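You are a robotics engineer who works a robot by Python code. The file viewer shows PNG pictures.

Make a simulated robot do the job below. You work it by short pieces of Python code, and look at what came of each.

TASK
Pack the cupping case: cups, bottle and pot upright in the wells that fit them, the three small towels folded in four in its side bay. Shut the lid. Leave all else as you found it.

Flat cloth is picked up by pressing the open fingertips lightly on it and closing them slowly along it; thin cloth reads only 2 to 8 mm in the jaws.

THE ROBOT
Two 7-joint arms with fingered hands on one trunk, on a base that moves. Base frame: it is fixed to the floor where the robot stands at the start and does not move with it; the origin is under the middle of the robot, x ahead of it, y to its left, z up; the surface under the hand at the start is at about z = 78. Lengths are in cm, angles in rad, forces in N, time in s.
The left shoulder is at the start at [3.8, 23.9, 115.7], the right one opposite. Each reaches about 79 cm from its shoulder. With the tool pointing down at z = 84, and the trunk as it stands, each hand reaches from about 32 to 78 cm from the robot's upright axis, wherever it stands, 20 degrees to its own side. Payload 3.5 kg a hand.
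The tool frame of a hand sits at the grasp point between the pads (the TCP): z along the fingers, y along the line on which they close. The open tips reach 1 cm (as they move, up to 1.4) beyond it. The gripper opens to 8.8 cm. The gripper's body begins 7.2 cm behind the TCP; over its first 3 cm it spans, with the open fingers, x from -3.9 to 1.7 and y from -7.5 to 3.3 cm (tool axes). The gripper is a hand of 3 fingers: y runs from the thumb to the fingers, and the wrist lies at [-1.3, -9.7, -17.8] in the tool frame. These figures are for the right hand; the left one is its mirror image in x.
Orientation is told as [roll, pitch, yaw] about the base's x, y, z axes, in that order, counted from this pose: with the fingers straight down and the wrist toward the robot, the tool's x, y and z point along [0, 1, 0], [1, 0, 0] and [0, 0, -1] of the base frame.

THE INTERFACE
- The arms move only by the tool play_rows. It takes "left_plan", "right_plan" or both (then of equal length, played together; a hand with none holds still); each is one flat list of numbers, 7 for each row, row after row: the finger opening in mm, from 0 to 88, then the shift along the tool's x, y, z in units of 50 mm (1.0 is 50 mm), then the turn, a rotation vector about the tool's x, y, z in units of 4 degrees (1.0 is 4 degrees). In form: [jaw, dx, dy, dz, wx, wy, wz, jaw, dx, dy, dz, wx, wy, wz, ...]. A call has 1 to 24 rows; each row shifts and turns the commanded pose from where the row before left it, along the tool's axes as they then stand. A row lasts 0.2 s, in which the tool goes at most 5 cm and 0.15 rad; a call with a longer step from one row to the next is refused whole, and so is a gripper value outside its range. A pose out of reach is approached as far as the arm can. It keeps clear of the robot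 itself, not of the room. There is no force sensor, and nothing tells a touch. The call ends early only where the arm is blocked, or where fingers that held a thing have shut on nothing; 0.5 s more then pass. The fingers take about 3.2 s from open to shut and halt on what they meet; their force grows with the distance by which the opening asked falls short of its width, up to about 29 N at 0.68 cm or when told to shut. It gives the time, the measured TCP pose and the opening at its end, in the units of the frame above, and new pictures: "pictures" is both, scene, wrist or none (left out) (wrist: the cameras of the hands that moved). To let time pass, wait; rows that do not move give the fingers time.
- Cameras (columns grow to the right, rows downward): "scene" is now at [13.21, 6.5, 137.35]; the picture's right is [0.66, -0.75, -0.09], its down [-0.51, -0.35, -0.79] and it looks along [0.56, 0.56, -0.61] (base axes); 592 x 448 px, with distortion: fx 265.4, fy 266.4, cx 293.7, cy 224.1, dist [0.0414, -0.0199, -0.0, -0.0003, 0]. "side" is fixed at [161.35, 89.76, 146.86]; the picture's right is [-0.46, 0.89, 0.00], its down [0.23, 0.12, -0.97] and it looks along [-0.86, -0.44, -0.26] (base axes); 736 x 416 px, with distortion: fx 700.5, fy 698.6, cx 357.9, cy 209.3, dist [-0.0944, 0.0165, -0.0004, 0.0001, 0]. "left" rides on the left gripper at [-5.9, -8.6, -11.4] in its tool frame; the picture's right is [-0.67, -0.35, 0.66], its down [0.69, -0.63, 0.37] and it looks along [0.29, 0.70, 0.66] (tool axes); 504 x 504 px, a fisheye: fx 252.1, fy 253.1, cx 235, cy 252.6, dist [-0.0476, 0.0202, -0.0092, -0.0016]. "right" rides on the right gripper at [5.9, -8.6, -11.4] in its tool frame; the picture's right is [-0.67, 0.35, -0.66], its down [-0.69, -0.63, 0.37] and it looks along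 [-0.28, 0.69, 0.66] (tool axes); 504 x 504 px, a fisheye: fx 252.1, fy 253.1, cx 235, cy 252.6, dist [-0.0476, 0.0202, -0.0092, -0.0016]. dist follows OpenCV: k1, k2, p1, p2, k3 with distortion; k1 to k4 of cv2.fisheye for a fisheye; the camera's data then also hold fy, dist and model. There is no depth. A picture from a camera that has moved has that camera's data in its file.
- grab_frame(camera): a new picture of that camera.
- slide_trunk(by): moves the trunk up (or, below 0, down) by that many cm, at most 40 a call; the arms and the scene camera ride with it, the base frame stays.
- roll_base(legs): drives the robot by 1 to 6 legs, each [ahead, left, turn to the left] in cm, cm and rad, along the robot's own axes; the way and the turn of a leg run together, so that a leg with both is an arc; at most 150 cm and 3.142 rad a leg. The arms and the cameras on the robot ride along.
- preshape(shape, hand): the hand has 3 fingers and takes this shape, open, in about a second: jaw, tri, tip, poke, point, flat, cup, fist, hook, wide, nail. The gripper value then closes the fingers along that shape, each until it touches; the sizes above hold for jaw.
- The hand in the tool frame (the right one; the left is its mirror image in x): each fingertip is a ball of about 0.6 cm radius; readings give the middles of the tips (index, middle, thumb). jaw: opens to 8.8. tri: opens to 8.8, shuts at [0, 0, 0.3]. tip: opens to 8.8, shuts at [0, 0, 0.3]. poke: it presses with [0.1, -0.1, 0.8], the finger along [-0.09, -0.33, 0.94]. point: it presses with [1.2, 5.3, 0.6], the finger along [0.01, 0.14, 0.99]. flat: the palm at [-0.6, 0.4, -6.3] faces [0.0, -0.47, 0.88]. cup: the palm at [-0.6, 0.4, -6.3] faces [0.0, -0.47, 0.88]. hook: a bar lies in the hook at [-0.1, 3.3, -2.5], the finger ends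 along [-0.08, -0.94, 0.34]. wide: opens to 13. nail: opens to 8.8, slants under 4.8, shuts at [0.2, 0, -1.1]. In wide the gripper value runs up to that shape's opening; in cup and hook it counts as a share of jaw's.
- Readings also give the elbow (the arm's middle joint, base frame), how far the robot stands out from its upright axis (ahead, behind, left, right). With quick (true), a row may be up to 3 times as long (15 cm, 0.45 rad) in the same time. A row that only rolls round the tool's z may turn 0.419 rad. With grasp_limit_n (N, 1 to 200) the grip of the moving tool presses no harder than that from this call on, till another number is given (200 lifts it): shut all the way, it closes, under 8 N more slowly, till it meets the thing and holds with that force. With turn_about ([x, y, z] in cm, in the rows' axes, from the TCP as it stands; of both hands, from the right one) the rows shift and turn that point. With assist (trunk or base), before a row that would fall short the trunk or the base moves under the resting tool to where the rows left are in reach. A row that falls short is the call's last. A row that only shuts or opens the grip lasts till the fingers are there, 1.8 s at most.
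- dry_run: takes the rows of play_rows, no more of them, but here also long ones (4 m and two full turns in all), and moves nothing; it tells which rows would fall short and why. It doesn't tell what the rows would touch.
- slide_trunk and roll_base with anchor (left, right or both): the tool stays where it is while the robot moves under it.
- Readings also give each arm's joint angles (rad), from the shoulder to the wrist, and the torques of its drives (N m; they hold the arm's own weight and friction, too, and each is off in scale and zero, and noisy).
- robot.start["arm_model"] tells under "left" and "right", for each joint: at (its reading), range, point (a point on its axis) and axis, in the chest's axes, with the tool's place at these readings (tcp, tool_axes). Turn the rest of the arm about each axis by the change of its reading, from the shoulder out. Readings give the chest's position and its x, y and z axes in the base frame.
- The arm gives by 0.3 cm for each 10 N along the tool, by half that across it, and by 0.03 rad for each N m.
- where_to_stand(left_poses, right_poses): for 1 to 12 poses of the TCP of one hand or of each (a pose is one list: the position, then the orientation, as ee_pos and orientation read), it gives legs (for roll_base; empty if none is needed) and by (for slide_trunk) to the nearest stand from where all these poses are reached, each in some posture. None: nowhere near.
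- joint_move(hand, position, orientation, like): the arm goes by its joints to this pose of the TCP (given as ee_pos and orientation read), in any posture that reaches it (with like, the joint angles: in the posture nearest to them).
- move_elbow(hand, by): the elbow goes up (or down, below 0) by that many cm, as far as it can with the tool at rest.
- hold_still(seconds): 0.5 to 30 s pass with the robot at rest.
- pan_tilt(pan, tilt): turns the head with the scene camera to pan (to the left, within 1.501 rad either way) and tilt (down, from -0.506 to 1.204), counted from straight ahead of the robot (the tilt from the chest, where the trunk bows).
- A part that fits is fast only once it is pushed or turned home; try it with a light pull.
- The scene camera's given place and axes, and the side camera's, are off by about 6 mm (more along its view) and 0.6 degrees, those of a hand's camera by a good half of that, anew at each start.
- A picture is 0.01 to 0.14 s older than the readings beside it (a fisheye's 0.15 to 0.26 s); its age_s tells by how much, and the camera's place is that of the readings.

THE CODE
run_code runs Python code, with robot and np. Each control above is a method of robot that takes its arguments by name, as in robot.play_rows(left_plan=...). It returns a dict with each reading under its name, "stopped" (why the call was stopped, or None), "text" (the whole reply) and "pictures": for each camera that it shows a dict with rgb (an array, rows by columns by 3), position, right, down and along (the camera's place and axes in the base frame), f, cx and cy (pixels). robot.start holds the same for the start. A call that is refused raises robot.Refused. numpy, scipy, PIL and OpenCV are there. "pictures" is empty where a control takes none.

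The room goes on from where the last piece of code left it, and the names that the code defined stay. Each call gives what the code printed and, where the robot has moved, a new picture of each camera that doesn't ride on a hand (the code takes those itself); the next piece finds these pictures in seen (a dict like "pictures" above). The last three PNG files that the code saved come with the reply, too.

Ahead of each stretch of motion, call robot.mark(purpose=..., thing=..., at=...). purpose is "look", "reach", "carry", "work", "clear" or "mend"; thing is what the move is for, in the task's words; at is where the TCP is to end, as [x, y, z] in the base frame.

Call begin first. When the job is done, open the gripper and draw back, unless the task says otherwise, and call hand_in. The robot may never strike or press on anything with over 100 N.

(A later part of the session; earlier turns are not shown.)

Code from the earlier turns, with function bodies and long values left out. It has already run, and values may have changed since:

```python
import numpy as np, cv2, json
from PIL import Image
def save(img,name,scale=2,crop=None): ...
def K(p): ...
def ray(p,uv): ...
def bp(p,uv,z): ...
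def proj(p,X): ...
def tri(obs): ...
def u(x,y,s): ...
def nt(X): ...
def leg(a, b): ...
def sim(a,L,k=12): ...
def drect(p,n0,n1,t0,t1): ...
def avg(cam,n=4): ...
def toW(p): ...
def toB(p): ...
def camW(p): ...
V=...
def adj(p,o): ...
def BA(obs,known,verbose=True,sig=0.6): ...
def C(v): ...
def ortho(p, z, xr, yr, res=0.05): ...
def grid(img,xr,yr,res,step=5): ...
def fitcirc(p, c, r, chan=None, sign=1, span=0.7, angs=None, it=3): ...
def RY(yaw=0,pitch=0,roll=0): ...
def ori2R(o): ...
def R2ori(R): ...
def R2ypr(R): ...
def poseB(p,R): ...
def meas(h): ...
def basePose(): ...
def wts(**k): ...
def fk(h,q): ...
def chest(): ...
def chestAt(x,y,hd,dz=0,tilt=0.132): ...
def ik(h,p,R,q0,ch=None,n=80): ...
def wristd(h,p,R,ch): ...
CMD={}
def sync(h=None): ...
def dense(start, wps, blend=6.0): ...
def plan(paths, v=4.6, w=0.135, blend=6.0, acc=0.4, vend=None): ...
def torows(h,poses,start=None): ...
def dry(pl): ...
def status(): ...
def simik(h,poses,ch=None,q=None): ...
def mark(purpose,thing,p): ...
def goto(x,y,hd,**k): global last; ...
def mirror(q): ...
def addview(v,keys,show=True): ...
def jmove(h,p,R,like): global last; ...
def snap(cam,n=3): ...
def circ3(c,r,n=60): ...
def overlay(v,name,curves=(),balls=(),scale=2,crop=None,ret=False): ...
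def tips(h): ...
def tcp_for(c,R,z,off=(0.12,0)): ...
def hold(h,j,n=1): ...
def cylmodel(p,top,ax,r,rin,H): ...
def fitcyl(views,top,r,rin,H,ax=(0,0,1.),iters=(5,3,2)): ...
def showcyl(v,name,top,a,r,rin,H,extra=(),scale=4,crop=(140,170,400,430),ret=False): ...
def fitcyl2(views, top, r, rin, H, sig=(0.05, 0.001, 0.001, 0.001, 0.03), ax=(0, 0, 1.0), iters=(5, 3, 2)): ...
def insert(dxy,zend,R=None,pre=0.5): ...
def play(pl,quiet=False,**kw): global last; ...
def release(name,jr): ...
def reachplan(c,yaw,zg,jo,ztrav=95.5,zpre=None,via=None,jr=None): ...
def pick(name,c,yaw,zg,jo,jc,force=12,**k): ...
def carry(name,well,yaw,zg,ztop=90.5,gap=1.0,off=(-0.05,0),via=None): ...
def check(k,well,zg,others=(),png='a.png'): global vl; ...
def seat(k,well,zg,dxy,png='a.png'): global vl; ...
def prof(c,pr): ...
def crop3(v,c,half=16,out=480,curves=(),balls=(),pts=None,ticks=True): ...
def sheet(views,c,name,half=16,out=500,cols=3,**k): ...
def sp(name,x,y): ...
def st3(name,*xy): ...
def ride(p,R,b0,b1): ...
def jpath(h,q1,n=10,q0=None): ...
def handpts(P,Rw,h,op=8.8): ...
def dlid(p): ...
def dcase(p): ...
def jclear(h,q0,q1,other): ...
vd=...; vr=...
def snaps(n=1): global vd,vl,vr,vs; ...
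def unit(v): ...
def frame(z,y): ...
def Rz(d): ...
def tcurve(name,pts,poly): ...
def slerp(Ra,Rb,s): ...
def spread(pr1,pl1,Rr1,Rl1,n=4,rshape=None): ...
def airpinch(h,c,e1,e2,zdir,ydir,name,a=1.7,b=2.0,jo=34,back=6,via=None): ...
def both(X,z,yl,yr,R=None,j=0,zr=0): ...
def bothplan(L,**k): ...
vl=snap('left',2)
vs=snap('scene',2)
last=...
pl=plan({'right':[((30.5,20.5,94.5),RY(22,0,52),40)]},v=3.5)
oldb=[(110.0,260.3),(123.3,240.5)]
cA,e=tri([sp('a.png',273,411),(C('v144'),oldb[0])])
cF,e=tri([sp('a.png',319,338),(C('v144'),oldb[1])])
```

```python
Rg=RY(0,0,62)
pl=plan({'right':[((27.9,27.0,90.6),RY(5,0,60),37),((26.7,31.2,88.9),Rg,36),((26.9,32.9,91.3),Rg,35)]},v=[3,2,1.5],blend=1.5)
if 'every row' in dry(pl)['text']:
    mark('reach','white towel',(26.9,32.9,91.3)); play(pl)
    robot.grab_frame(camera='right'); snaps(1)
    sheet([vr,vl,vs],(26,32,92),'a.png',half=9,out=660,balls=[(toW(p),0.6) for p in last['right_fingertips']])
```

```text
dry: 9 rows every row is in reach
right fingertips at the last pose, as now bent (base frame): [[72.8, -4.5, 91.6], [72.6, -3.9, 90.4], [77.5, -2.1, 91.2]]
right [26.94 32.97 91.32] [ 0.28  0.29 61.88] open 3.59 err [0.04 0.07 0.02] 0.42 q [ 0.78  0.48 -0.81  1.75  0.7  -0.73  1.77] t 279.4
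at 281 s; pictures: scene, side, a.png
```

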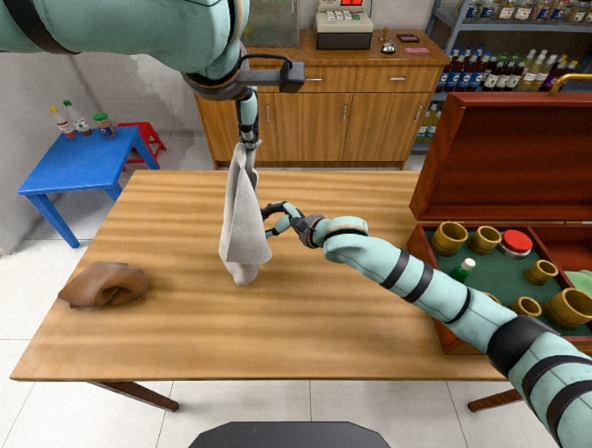

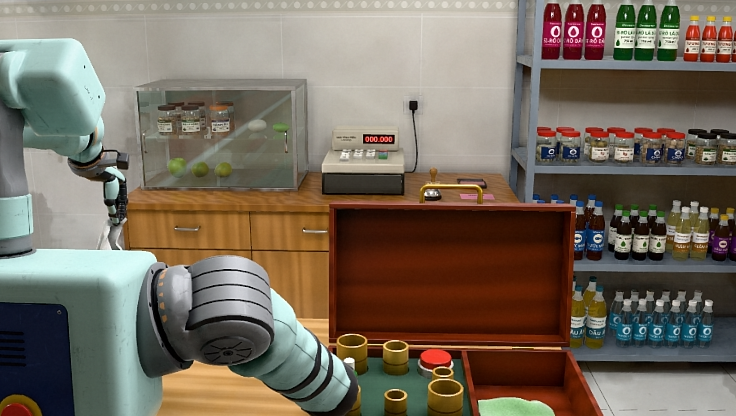

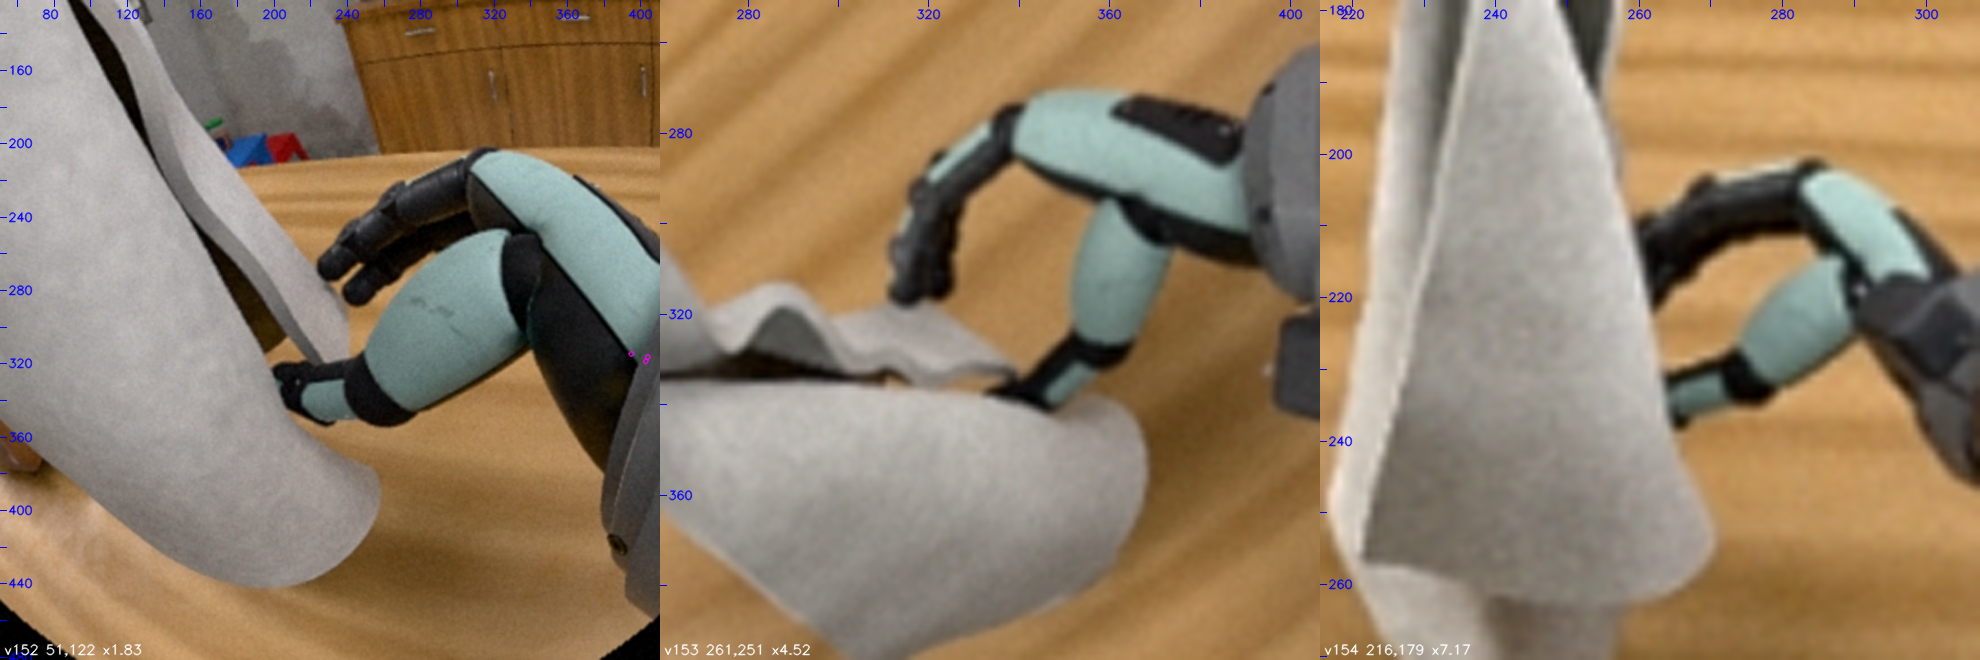

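```python
snaps(2)
tips=[CMD['right'][0]+CMD['right'][1]@np.array(t) for t in ([0.5,2.4,.3],[-.9,2.4,.3],[0,-2.4,.3],[0,0,.3])]
print(tips)
sheet([vr,vl],(26,33,92),'a.png',half=7,out=900,cols=2,balls=[(p,0.6) for p in tips])
```

```text
[array([29.3, 33.4, 91.6]), array([29.3 , 32.74, 90.36]), array([24.5 , 33.16, 91.16]), array([26.9 , 33.16, 91.16])]
at 283 s; pictures: a.png
```

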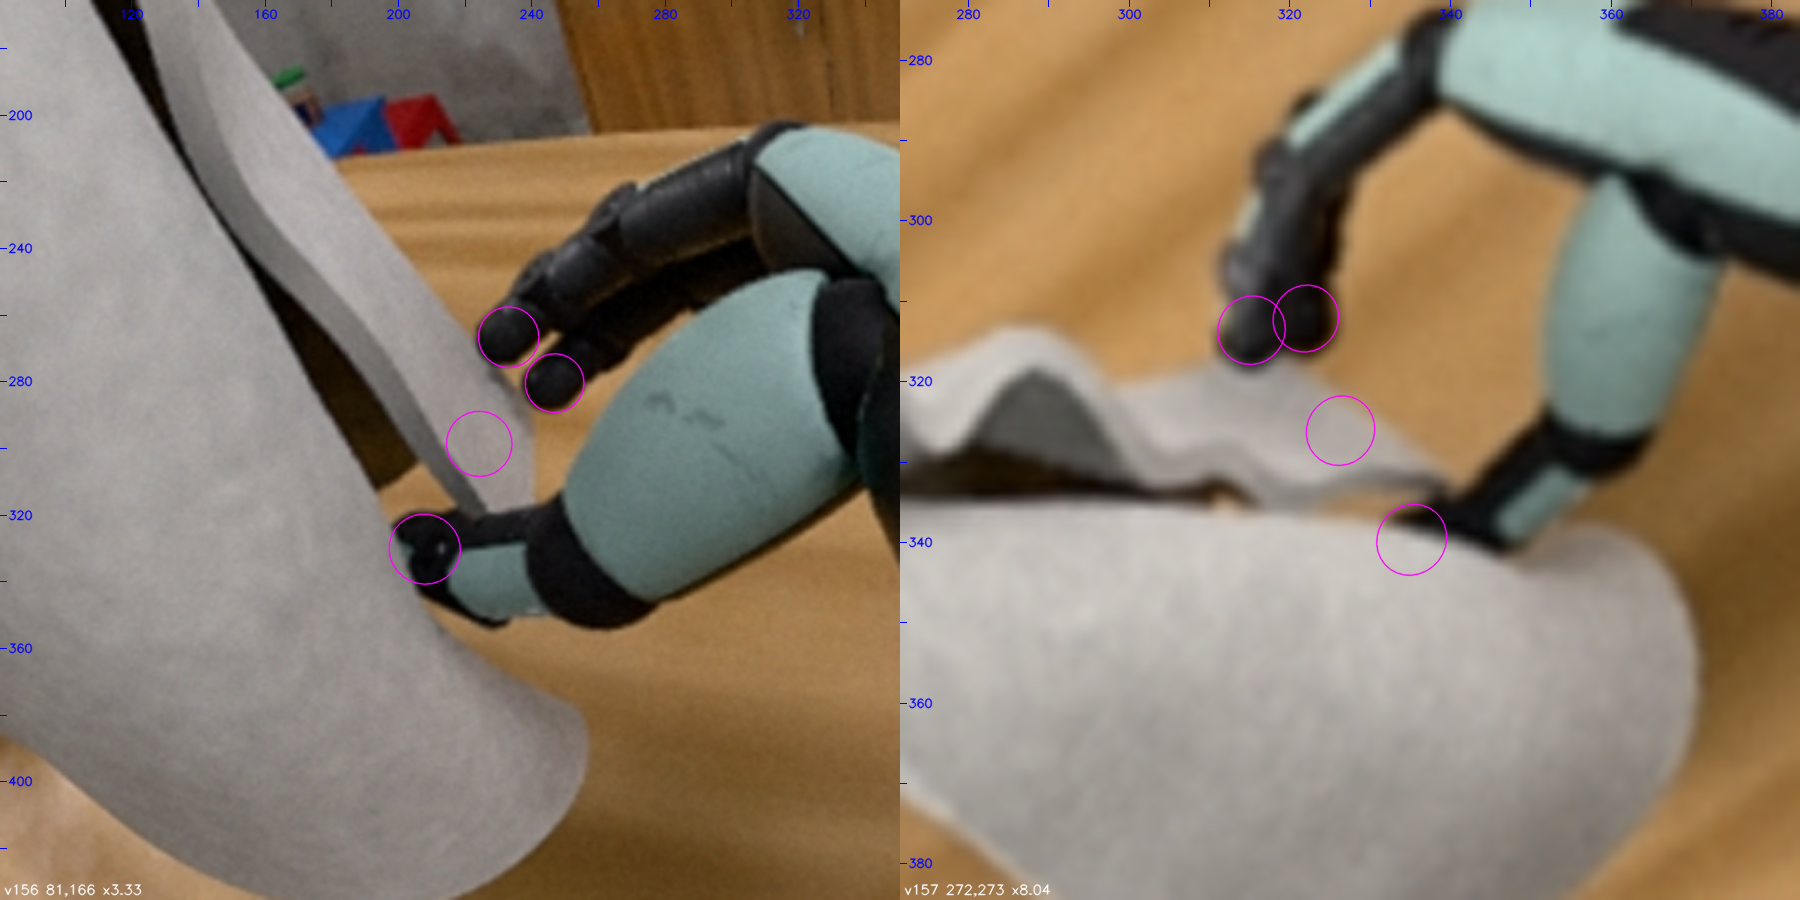

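```python
E=tcurve('a.png',[(190,140),(250,230),(330,310),(380,370),(430,445),(478,508)],[(1130,465),(1170,470),(1215,455),(1250,480),(1290,492),(1340,482),(1400,478),(1450,487)])
p_,uv=sp('a.png',1450,487); d=ray(p_,uv)[0]
for z in (88,89,90,91,92):
    X=p_['position']+d*(z-p_['position'][2])/d[2]; u=proj(C(vr),X)[0]; print(X,(u-[81,166])*3.33)
print(st3('a.png',(533,435),(1310,375)))
```

```text
(190, 140) [ 22.31  30.42 100.03] [0.0, 0.0] [1450.  487.]
(250, 230) [22.6  30.62 99.  ] [0.01, 0.01] [1450.  487.]
(330, 310) [25.9  33.88 95.2 ] [0.0, 0.0] [1245.  476.]
(380, 370) [28.52 36.3  91.19] [0.0, 0.0] [1157.  468.]
(430, 445) [28.1  35.57 89.37] [0.0, 0.0] [1240.  473.]
(478, 508) [29.99 37.03 84.28] [0.0, 0.0] [1239.  472.]
[25.69 32.74 88.  ] [521.97 590.33]
[25.41 32.55 89.  ] [511.26 577.26]
[25.13 32.36 90.  ] [499.16 562.38]
[24.85 32.16 91.  ] [485.41 545.33]
[24.57 31.97 92.  ] [469.65 525.62]
[28.9  33.51 89.06] [0.04, 0.04]
[28.9  33.51 89.06]
at 283 s; pictures: none, as the robot has not moved
```

```python
Rg=RY(-15,0,62); pg=np.array((27.3,33.8,91.0))
pl=plan({'right':[(pg,Rg,35)]},v=1.5)
if 'every row' in dry(pl)['text']:
    mark('reach','white towel',pg); play(pl)
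    robot.grab_frame(camera='right'); snaps(2)
    tips=[CMD['right'][0]+CMD['right'][1]@np.array(t) for t in ([0.5,2.4,.3],[-.9,2.4,.3],[0,-2.4,.3],[0,0,.3])]
    sheet([vr,vl],(26,33,92),'a.png',half=7,out=900,cols=2,balls=[(p,0.6) for p in tips])
```

```text
dry: 7 rows every row is in reach
right fingertips at the last pose, as now bent (base frame): [[72.6, -4.9, 91.3], [72.5, -4.2, 90.1], [77.4, -3.8, 90.9]]
right [27.34 33.86 91.02] [-14.9   -0.11  61.88] open 3.59 err [0.04 0.06 0.02] 0.19 q [ 0.63  0.26 -0.7   1.8   0.32 -1.    2.02] t 284.8
at 285 s; pictures: scene, side, a.png
```

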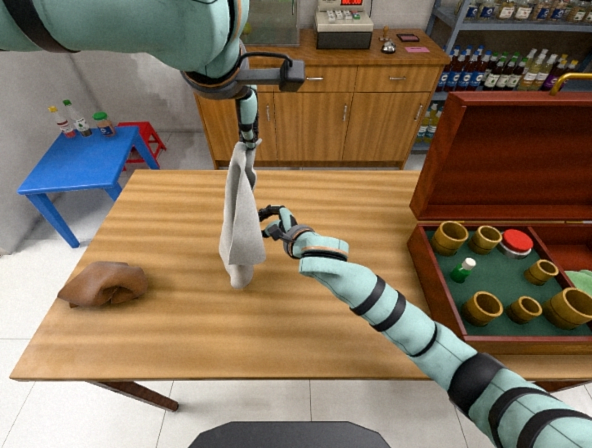

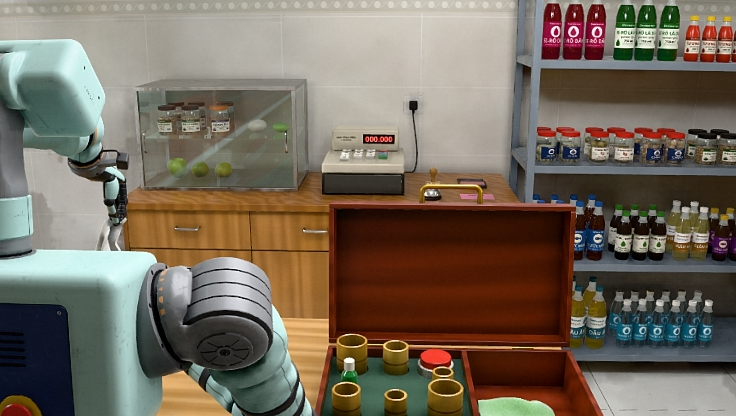

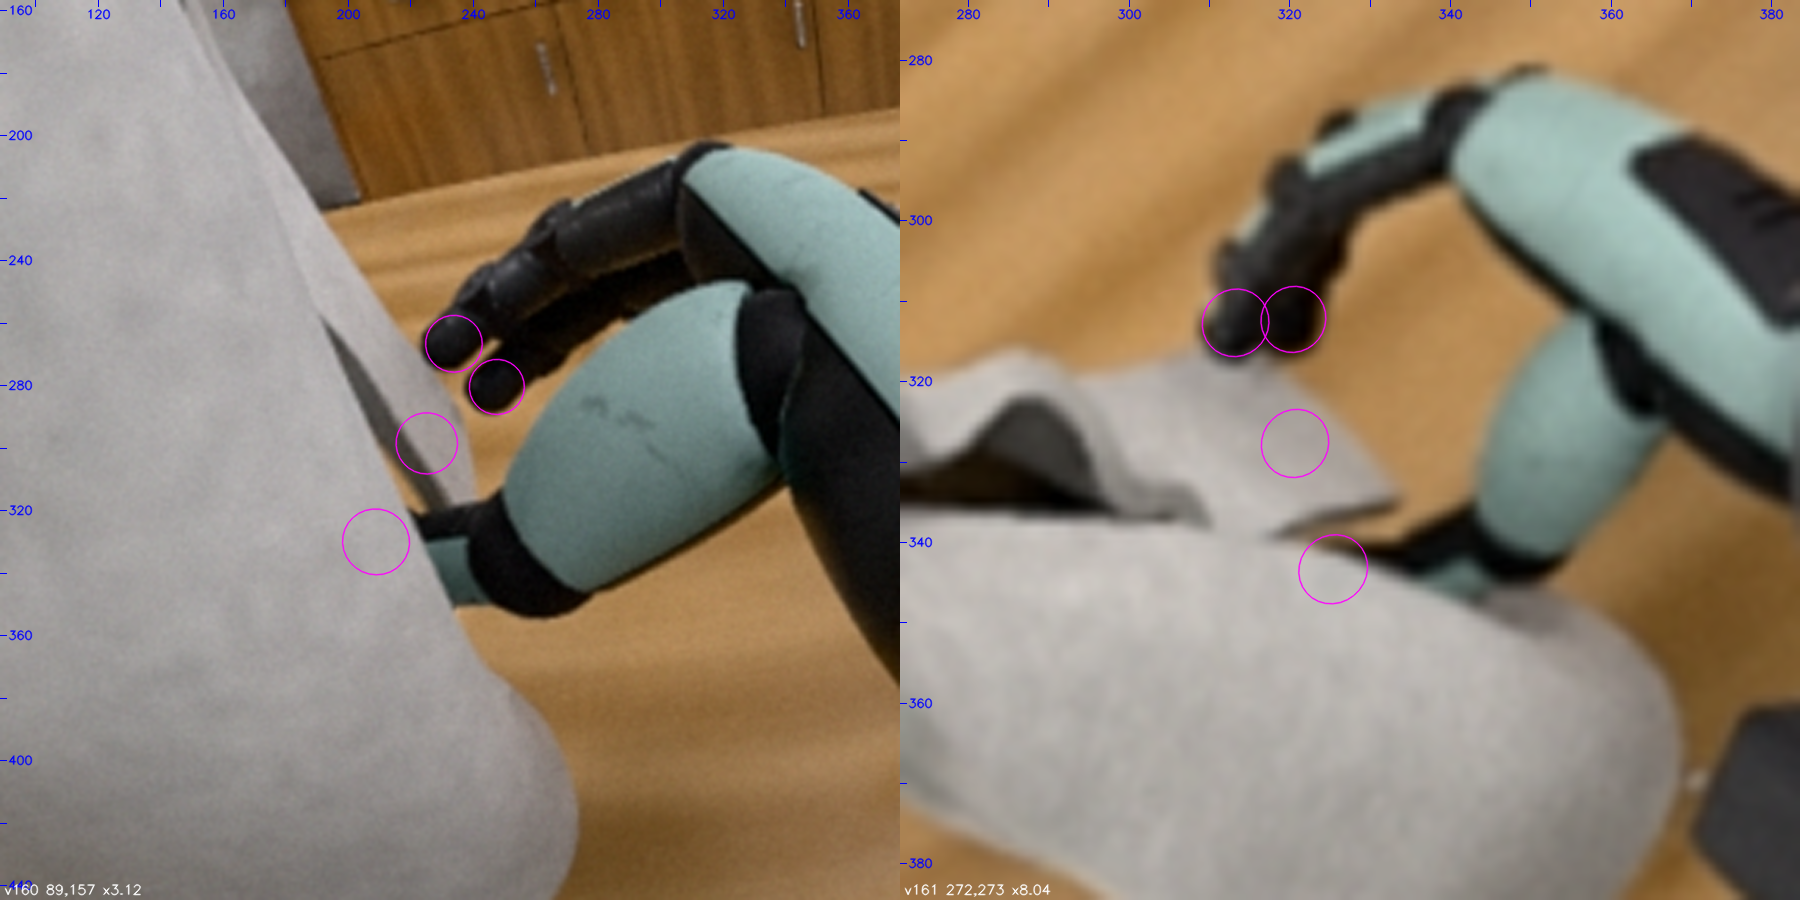

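```python
print(tips)
for q,zs in [((1400,497),(88.5,89,89.5)),((1340,512),(90,91,92)),((1300,522),(91,92,93)),((1270,538),(93,94,95)),((1215,342),(88.5,89,90))]:
    p_,uv=sp('a.png',*q); d=ray(p_,uv)[0]
    for z in zs:
        X=p_['position']+d*(z-p_['position'][2])/d[2]; u=proj(C(vr),X)[0]; print(q,X,(u-[89,157])*3.12)
sheet([vr,vl,vs],(24,33,95),'b.png',half=20,out=660)
```

```text
[array([29.75, 33.66, 91.3 ]), array([29.58, 33.03, 90.06]), array([25.05, 34.68, 90.86]), array([27.37, 34.06, 90.86])]
(1400, 497) [26.02 33.54 88.5 ] [475.14 562.52]
(1400, 497) [25.87 33.43 89.  ] [473.04 554.82]
(1400, 497) [25.73 33.32 89.5 ] [470.81 546.61]
(1340, 512) [26.07 34.25 90.  ] [419.21 520.89]
(1340, 512) [25.76 34.   91.  ] [412.34 501.39]
(1340, 512) [25.45 33.76 92.  ] [404.48 478.9 ]
(1300, 522) [26.08 34.69 91.  ] [380.31 490.62]
(1300, 522) [25.76 34.42 92.  ] [371.51 468.3 ]
(1300, 522) [25.44 34.15 93.  ] [361.44 442.45]
(1270, 538) [25.55 34.72 93.  ] [331.51 440.81]
(1270, 538) [25.22 34.43 94.  ] [318.94 411.17]
(1270, 538) [24.9  34.14 95.  ] [304.47 376.36]
(1215, 342) [30.92 34.88 88.5 ] [442.53 401.27]
(1215, 342) [30.7  34.75 89.  ] [440.41 392.66]
(1215, 342) [30.27 34.5  90.  ] [435.8  373.98]
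at 285 s; pictures: b.png
```

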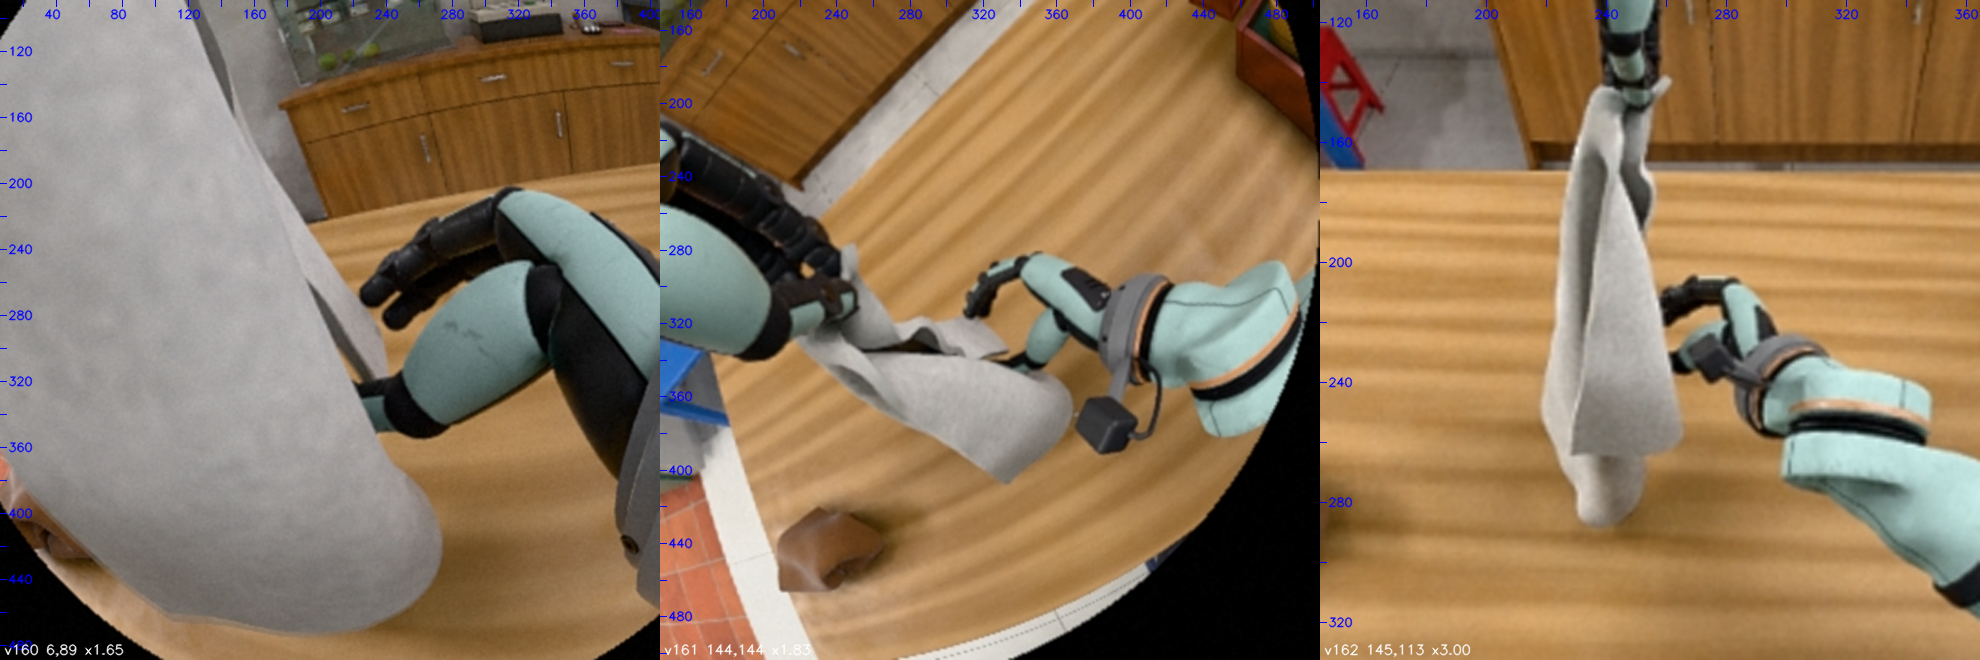

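```python
p,R=CMD['right']
mark('reach','white towel',p+[0,.3,0])
play({'right':[(p+[0,.15,0],R,31),(p+[0,.3,0],R,26),(p+[0,.3,0],R,0)]},grasp_limit_n=200)
robot.grab_frame(camera='right'); snaps(1)
tips=[CMD['right'][0]+CMD['right'][1]@np.array([0,0,.3])]
sheet([vr,vl],(26,33,92),'a.png',half=7,out=900,cols=2,balls=[(p,0.6) for p in tips])
```

```text
right [27.26 34.17 90.99] [-14.9   -0.11  61.88] open 1.05 err [-0.04  0.07 -0.01] 0.19 q [ 0.63  0.25 -0.7   1.8   0.31 -1.01  2.02] t 286.8
at 288 s; pictures: scene, side, a.png
```

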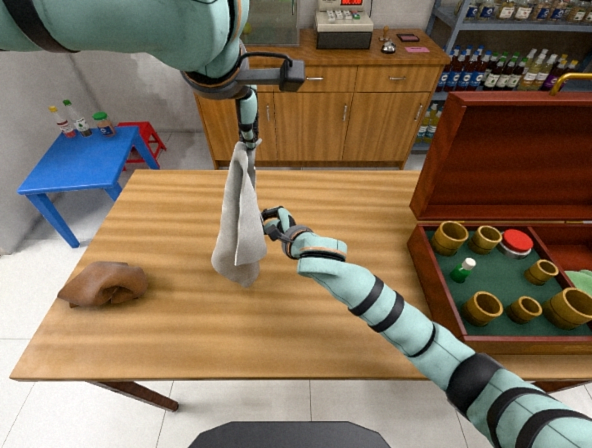

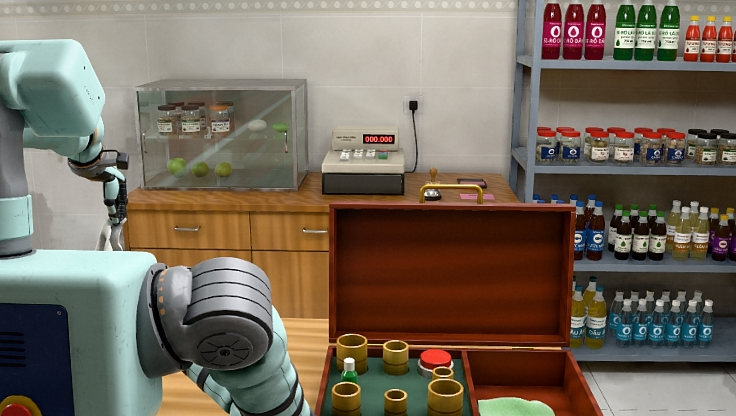

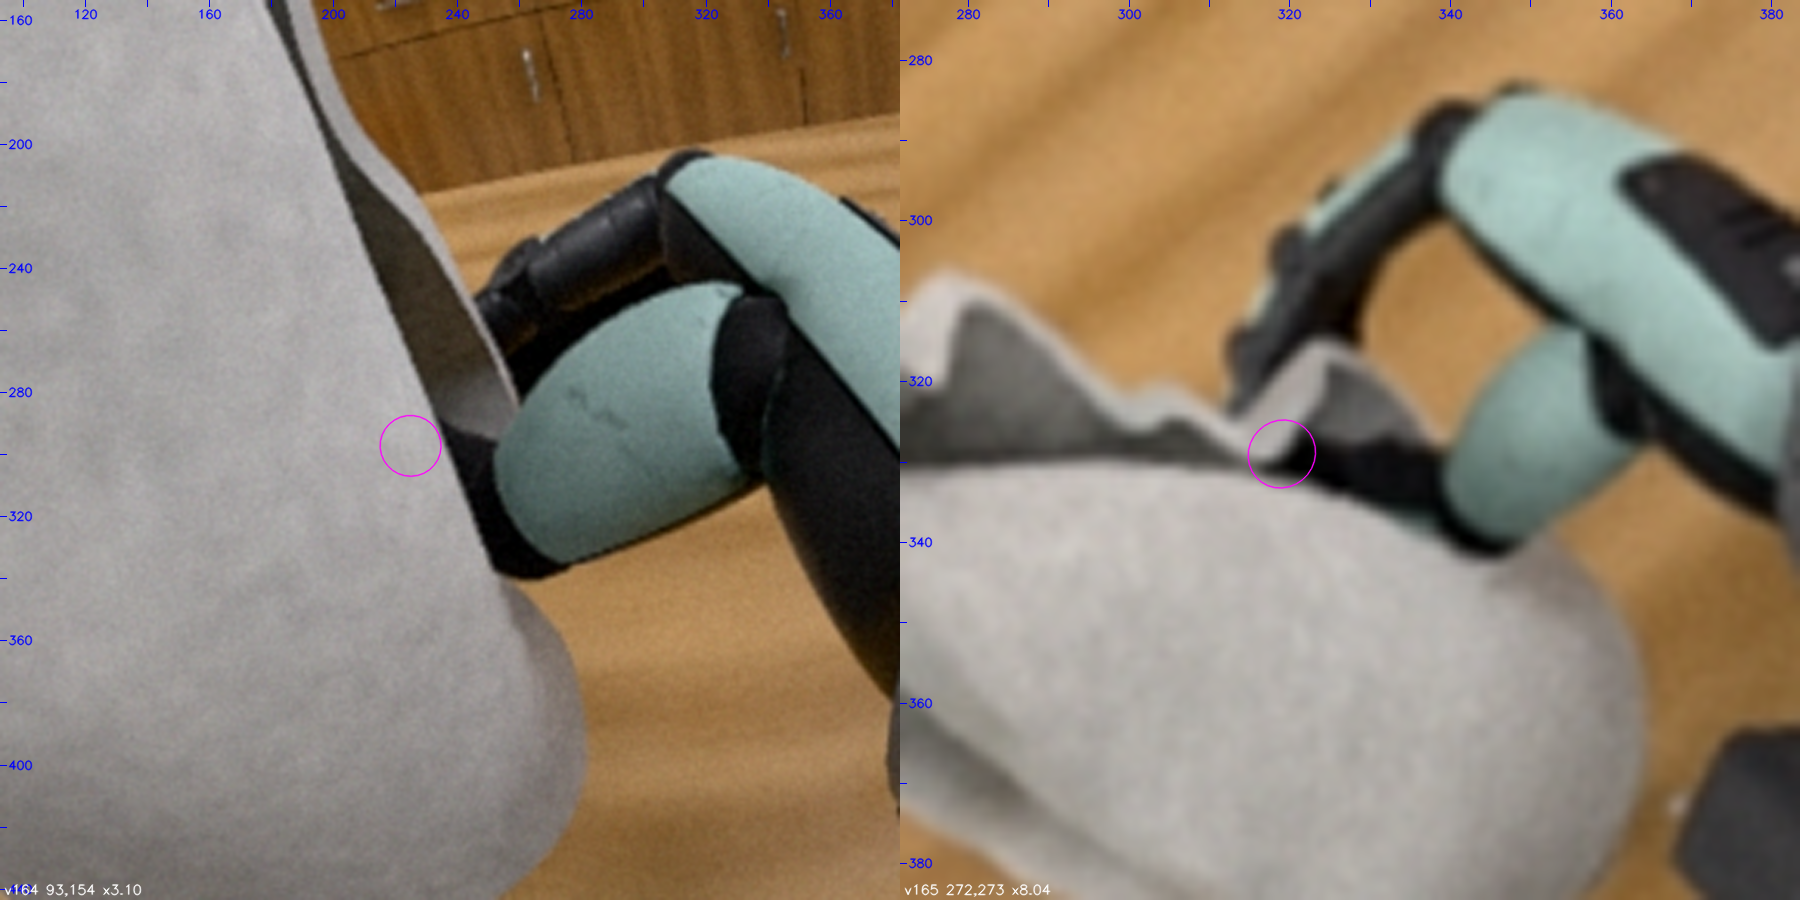

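```python
d0=np.linalg.norm(CMD['left'][0]-CMD['right'][0]); print(d0)
W_=spread(np.array([25,14.9,107.]),np.array([25,37.1,107.]),RY(0,0,0),RY(0,0,-25),4)
pl=plan(W_,v=3.0,blend=5,acc=0.3)
if 'every row' in dry(pl)['text']:
    mark('work','white towel',(25,26,107)); play(pl)
    last=robot.hold_still(seconds=0.6)
    robot.grab_frame(camera='right'); snaps(1)
    sheet([vr,vl,vs],(25,26,97),'a.png',half=18,out=660)
    status()
```

```text
22.345021816950638
dry: 15 rows every row is in reach
left fingertips at the last pose, as now bent (base frame): [[77.2, -5.8, 106.8], [78.1, -6.9, 106.3], [78.5, -5.5, 107.0]]
right fingertips at the last pose, as now bent (base frame): [[69.0, 13.4, 106.7], [68.5, 14.5, 106.7], [69.8, 14.1, 107.0]]
right [ 25.02  15.04 107.  ] [ 0.23  0.23 -0.17] open 0.2 err [0.02 0.14 0.  ] 0.37 q [ 1.35  0.83 -0.73  2.03  1.8  -2.31  2.05] t 291.8
left [ 24.95  37.02 106.95] [ -0.     0.11 -25.21] open 0.16 err [-0.05 -0.08 -0.05] 0.24 q [ 1.67  1.28 -1.3   2.12  1.54 -1.11  1.84] t 291.8
left [ 24.95  37.02 106.95] [ -0.     0.11 -25.1 ] open 0.16 err [-0.05 -0.08 -0.05] 0.15 q [ 1.67  1.28 -1.3   2.12  1.54 -1.11  1.83] elbow [  1.55  71.08 123.8 ]
right [ 25.04  15.04 106.97] [ 0.23  0.23 -0.17] open 0.04 err [ 0.04  0.14 -0.03] 0.37 q [ 1.35  0.83 -0.73  2.03  1.8  -2.31  2.05] elbow [  8.78 -11.71 113.2 ]
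t 292.6 stopped None
at 294 s; pictures: scene, side, a.png
```

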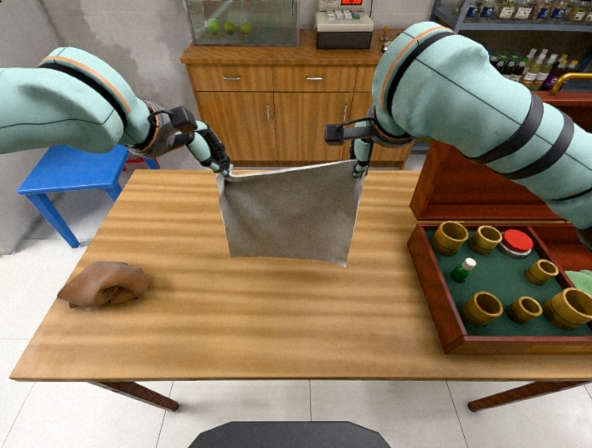

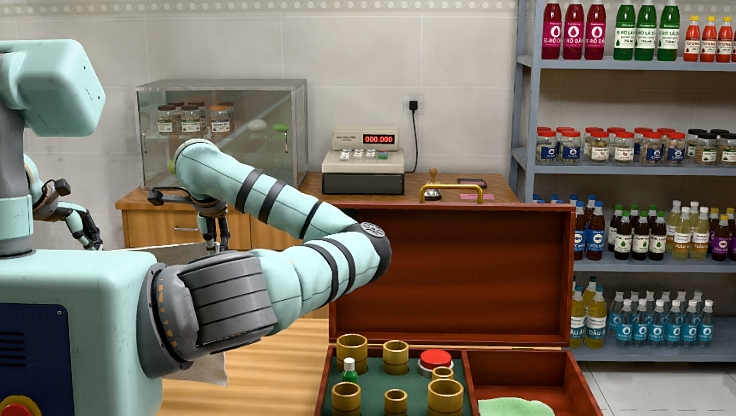

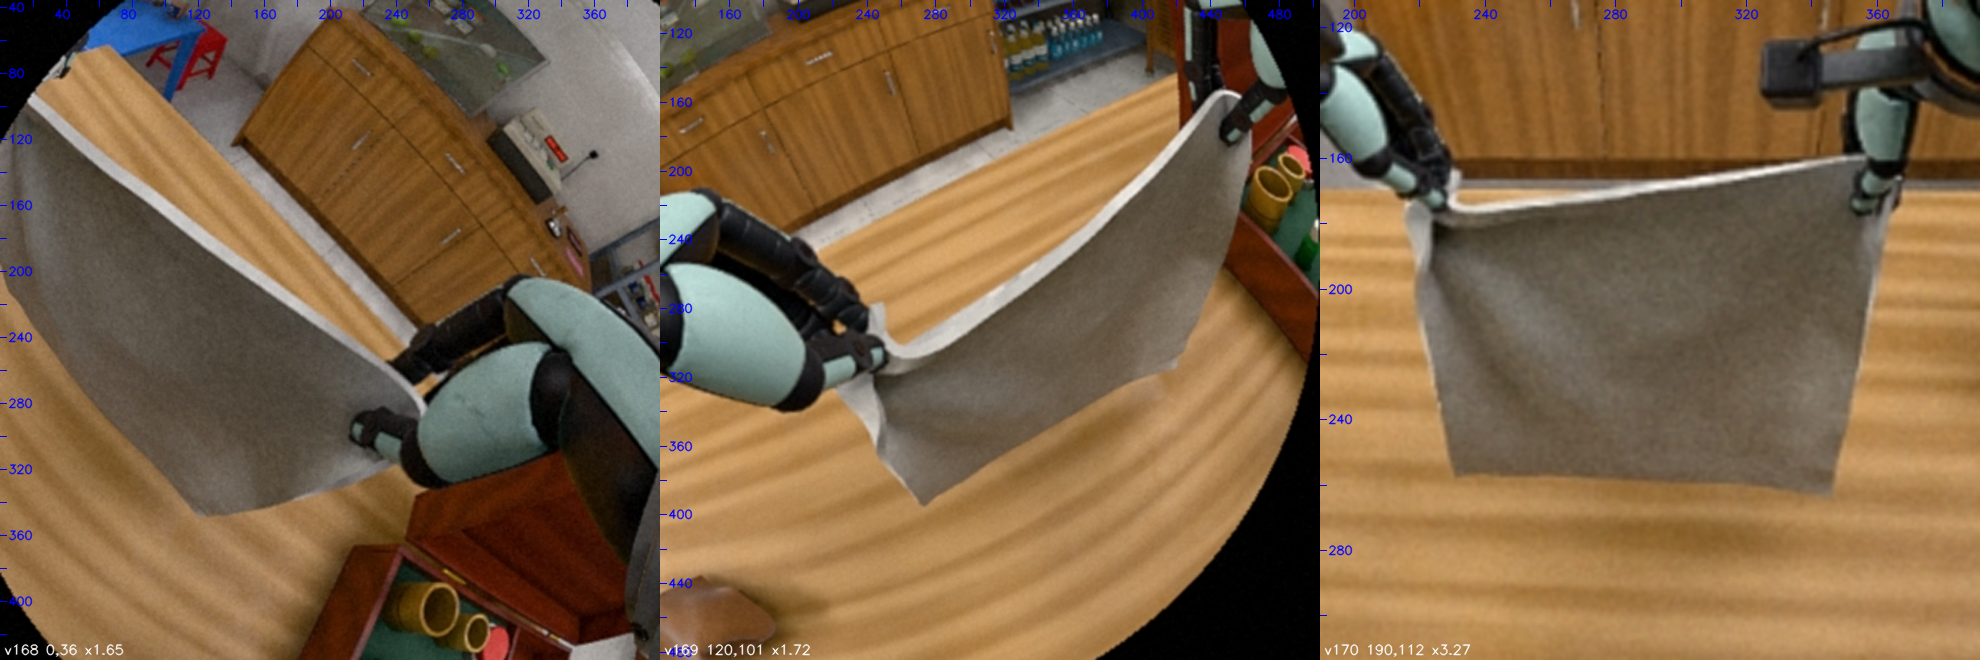

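```python
snaps(2)
sheet([vr,vl,vs],(25,26,97),'a.png',half=18,out=660)
sheet([vr,vl,vs,vd],(25,15,106),'b.png',half=6,out=490,cols=4)
sheet([vl,vs],(25,37,106),'c.png',half=6,out=600,cols=2)
print('BR');st3('a.png',(200,514),(1175,368),(1833,495))
print('BL');st3('a.png',(923,505),(1455,474))
```

```text
BR
[22.57 13.62 82.6 ] [0.96, 1.17, 0.35]
BL
[23.51 39.78 83.82] [0.01, 0.01]
at 295 s; pictures: a.png, b.png, c.png
```

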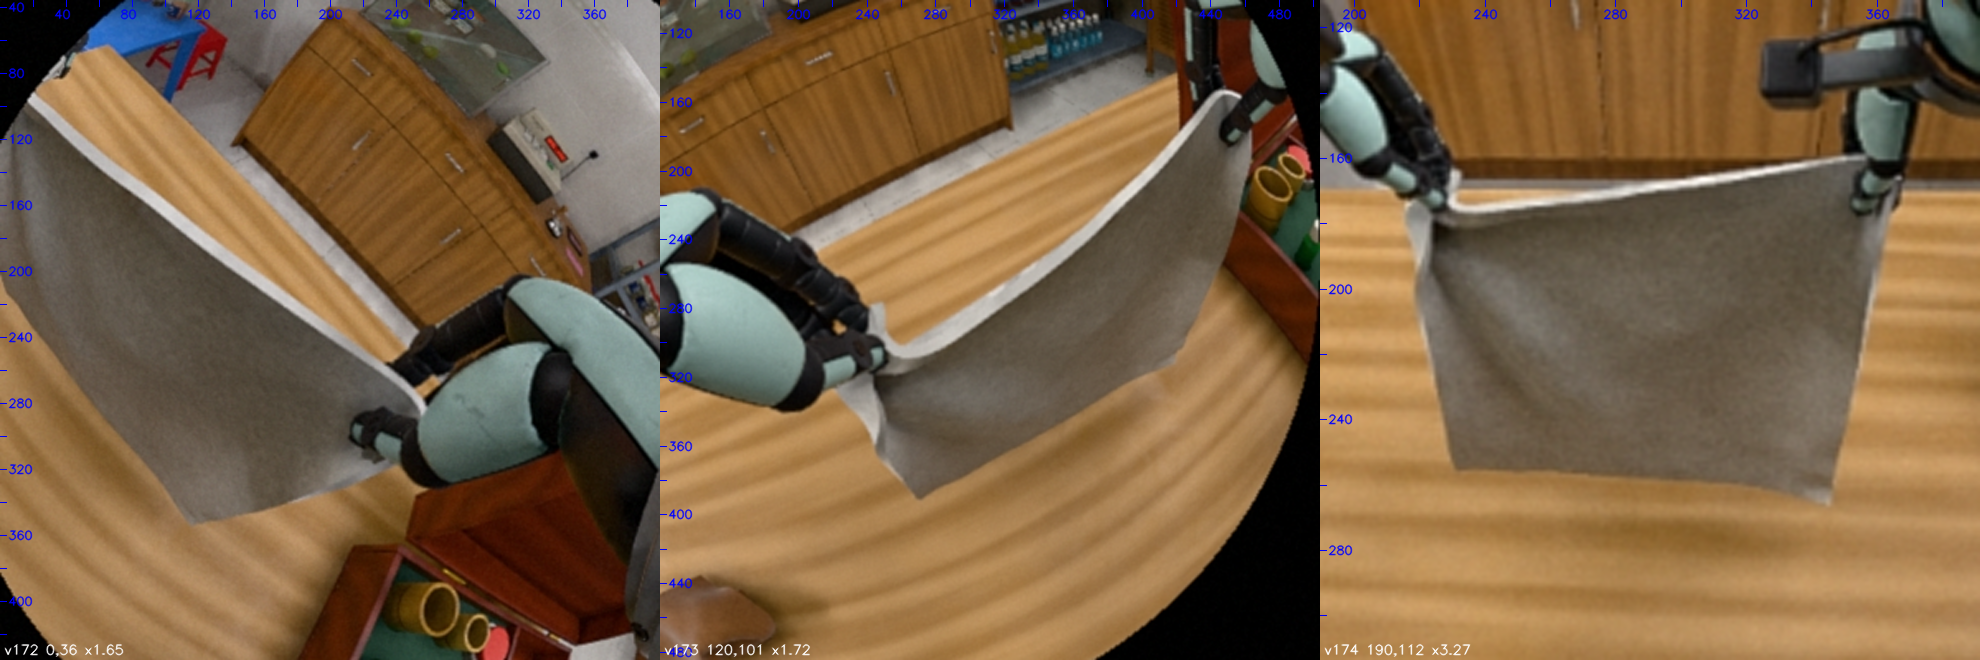

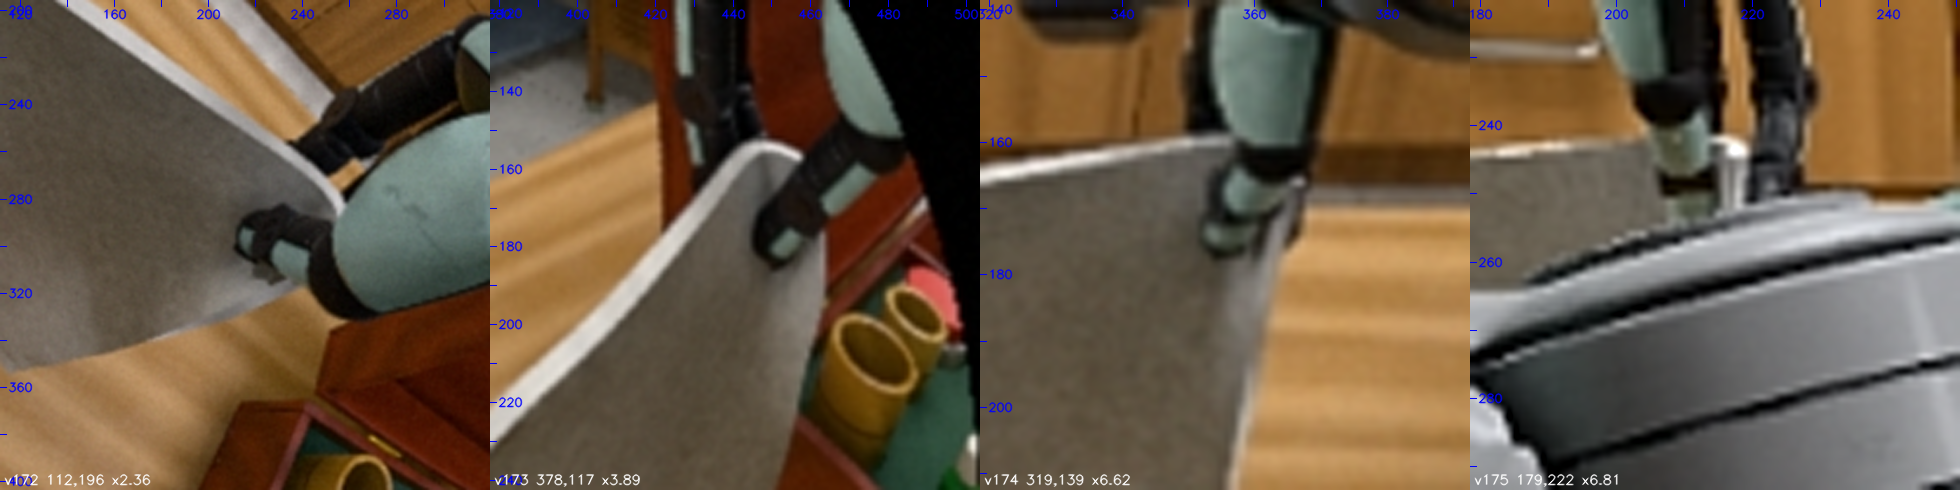

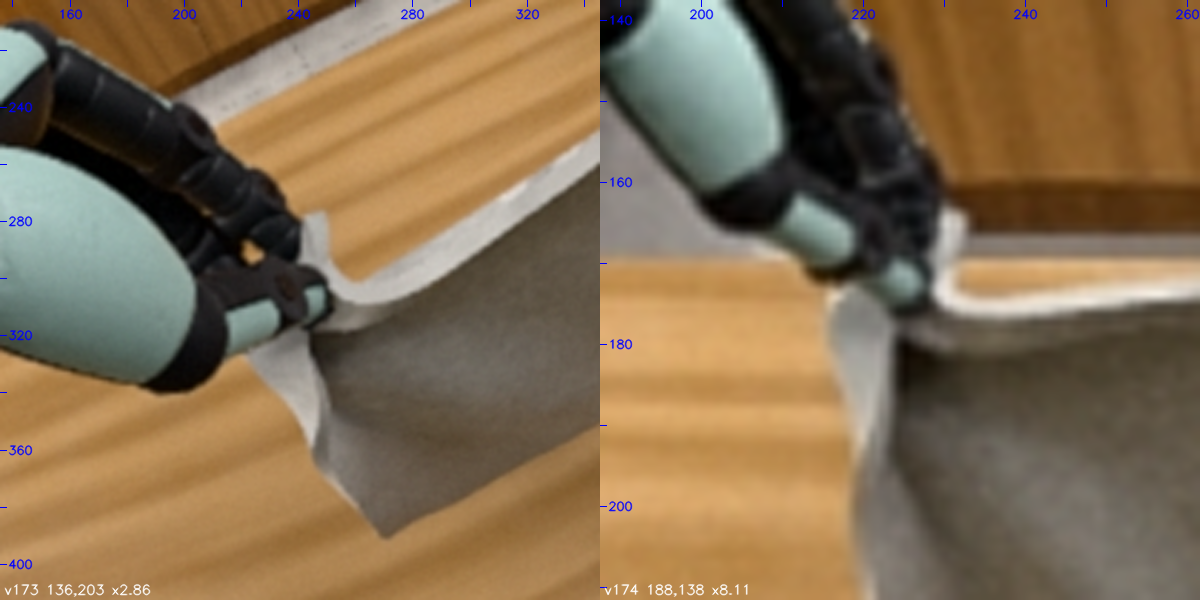

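```python
RL,RR=RY(0,0,-25),RY(0,0,0)
def b2(X,z,yl=37.1,yr=14.9,j=0,zr=0.6,Rl=None,Rr=None): return ((X,yl,z),RL if Rl is None else Rl,j),((X,yr,z+zr),RR if Rr is None else Rr,j)
pl=bothplan([b2(34,105.5),b2(34,102),b2(16.5,89.3)],v=[2.0,1.5,2.5],blend=3,acc=0.25)
if 'every row' in dry(pl)['text']:
    mark('work','white towel',(16.5,26,89.3)); play(pl)
    robot.grab_frame(camera='right'); snaps(2)
    sheet([vr,vl,vs],(24,26,82),'a.png',half=18,out=660)
    o=grid(ortho(C(vs),78.1,(8,42),(6,46),0.05),(8,42),(6,46),0.05); Image.fromarray(o).save('b.png')
    status()
```

```text
dry: 17 rows every row is in reach
left fingertips at the last pose, as now bent (base frame): [[85.0, -2.3, 89.1], [85.9, -3.5, 88.6], [86.3, -2.1, 89.3]]
right fingertips at the last pose, as now bent (base frame): [[76.7, 16.7, 89.5], [76.7, 18.6, 89.8], [77.4, 17.4, 89.9]]
left [16.42 37.01 89.25] [ -0.     0.11 -25.32] open 0.16 err [-0.08 -0.09 -0.05] 0.34 q [ 1.15  1.2  -1.36  2.37  0.79 -1.15  2.22] t 298.9
right [16.53 15.04 89.95] [ 0.23  0.   -0.11] open 0.0 err [0.03 0.14 0.05] 0.25 q [ 0.84  0.73 -0.86  2.32  1.26 -2.27  2.11] t 298.9
left [16.42 37.01 89.25] [ -0.     0.11 -25.32] open 0.16 err [-0.08 -0.09 -0.05] 0.34 q [ 1.15  1.2  -1.36  2.37  0.79 -1.15  2.22] elbow [  0.38  72.9  112.2 ]
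right [16.53 15.04 89.95] [ 0.23  0.   -0.11] open 0.0 err [0.03 0.14 0.05] 0.25 q [ 0.84  0.73 -0.86  2.32  1.26 -2.27  2.11] elbow [  1.87 -13.27  99.2 ]
t 298.9 stopped None
at 299 s; pictures: scene, side, a.png, b.png
```

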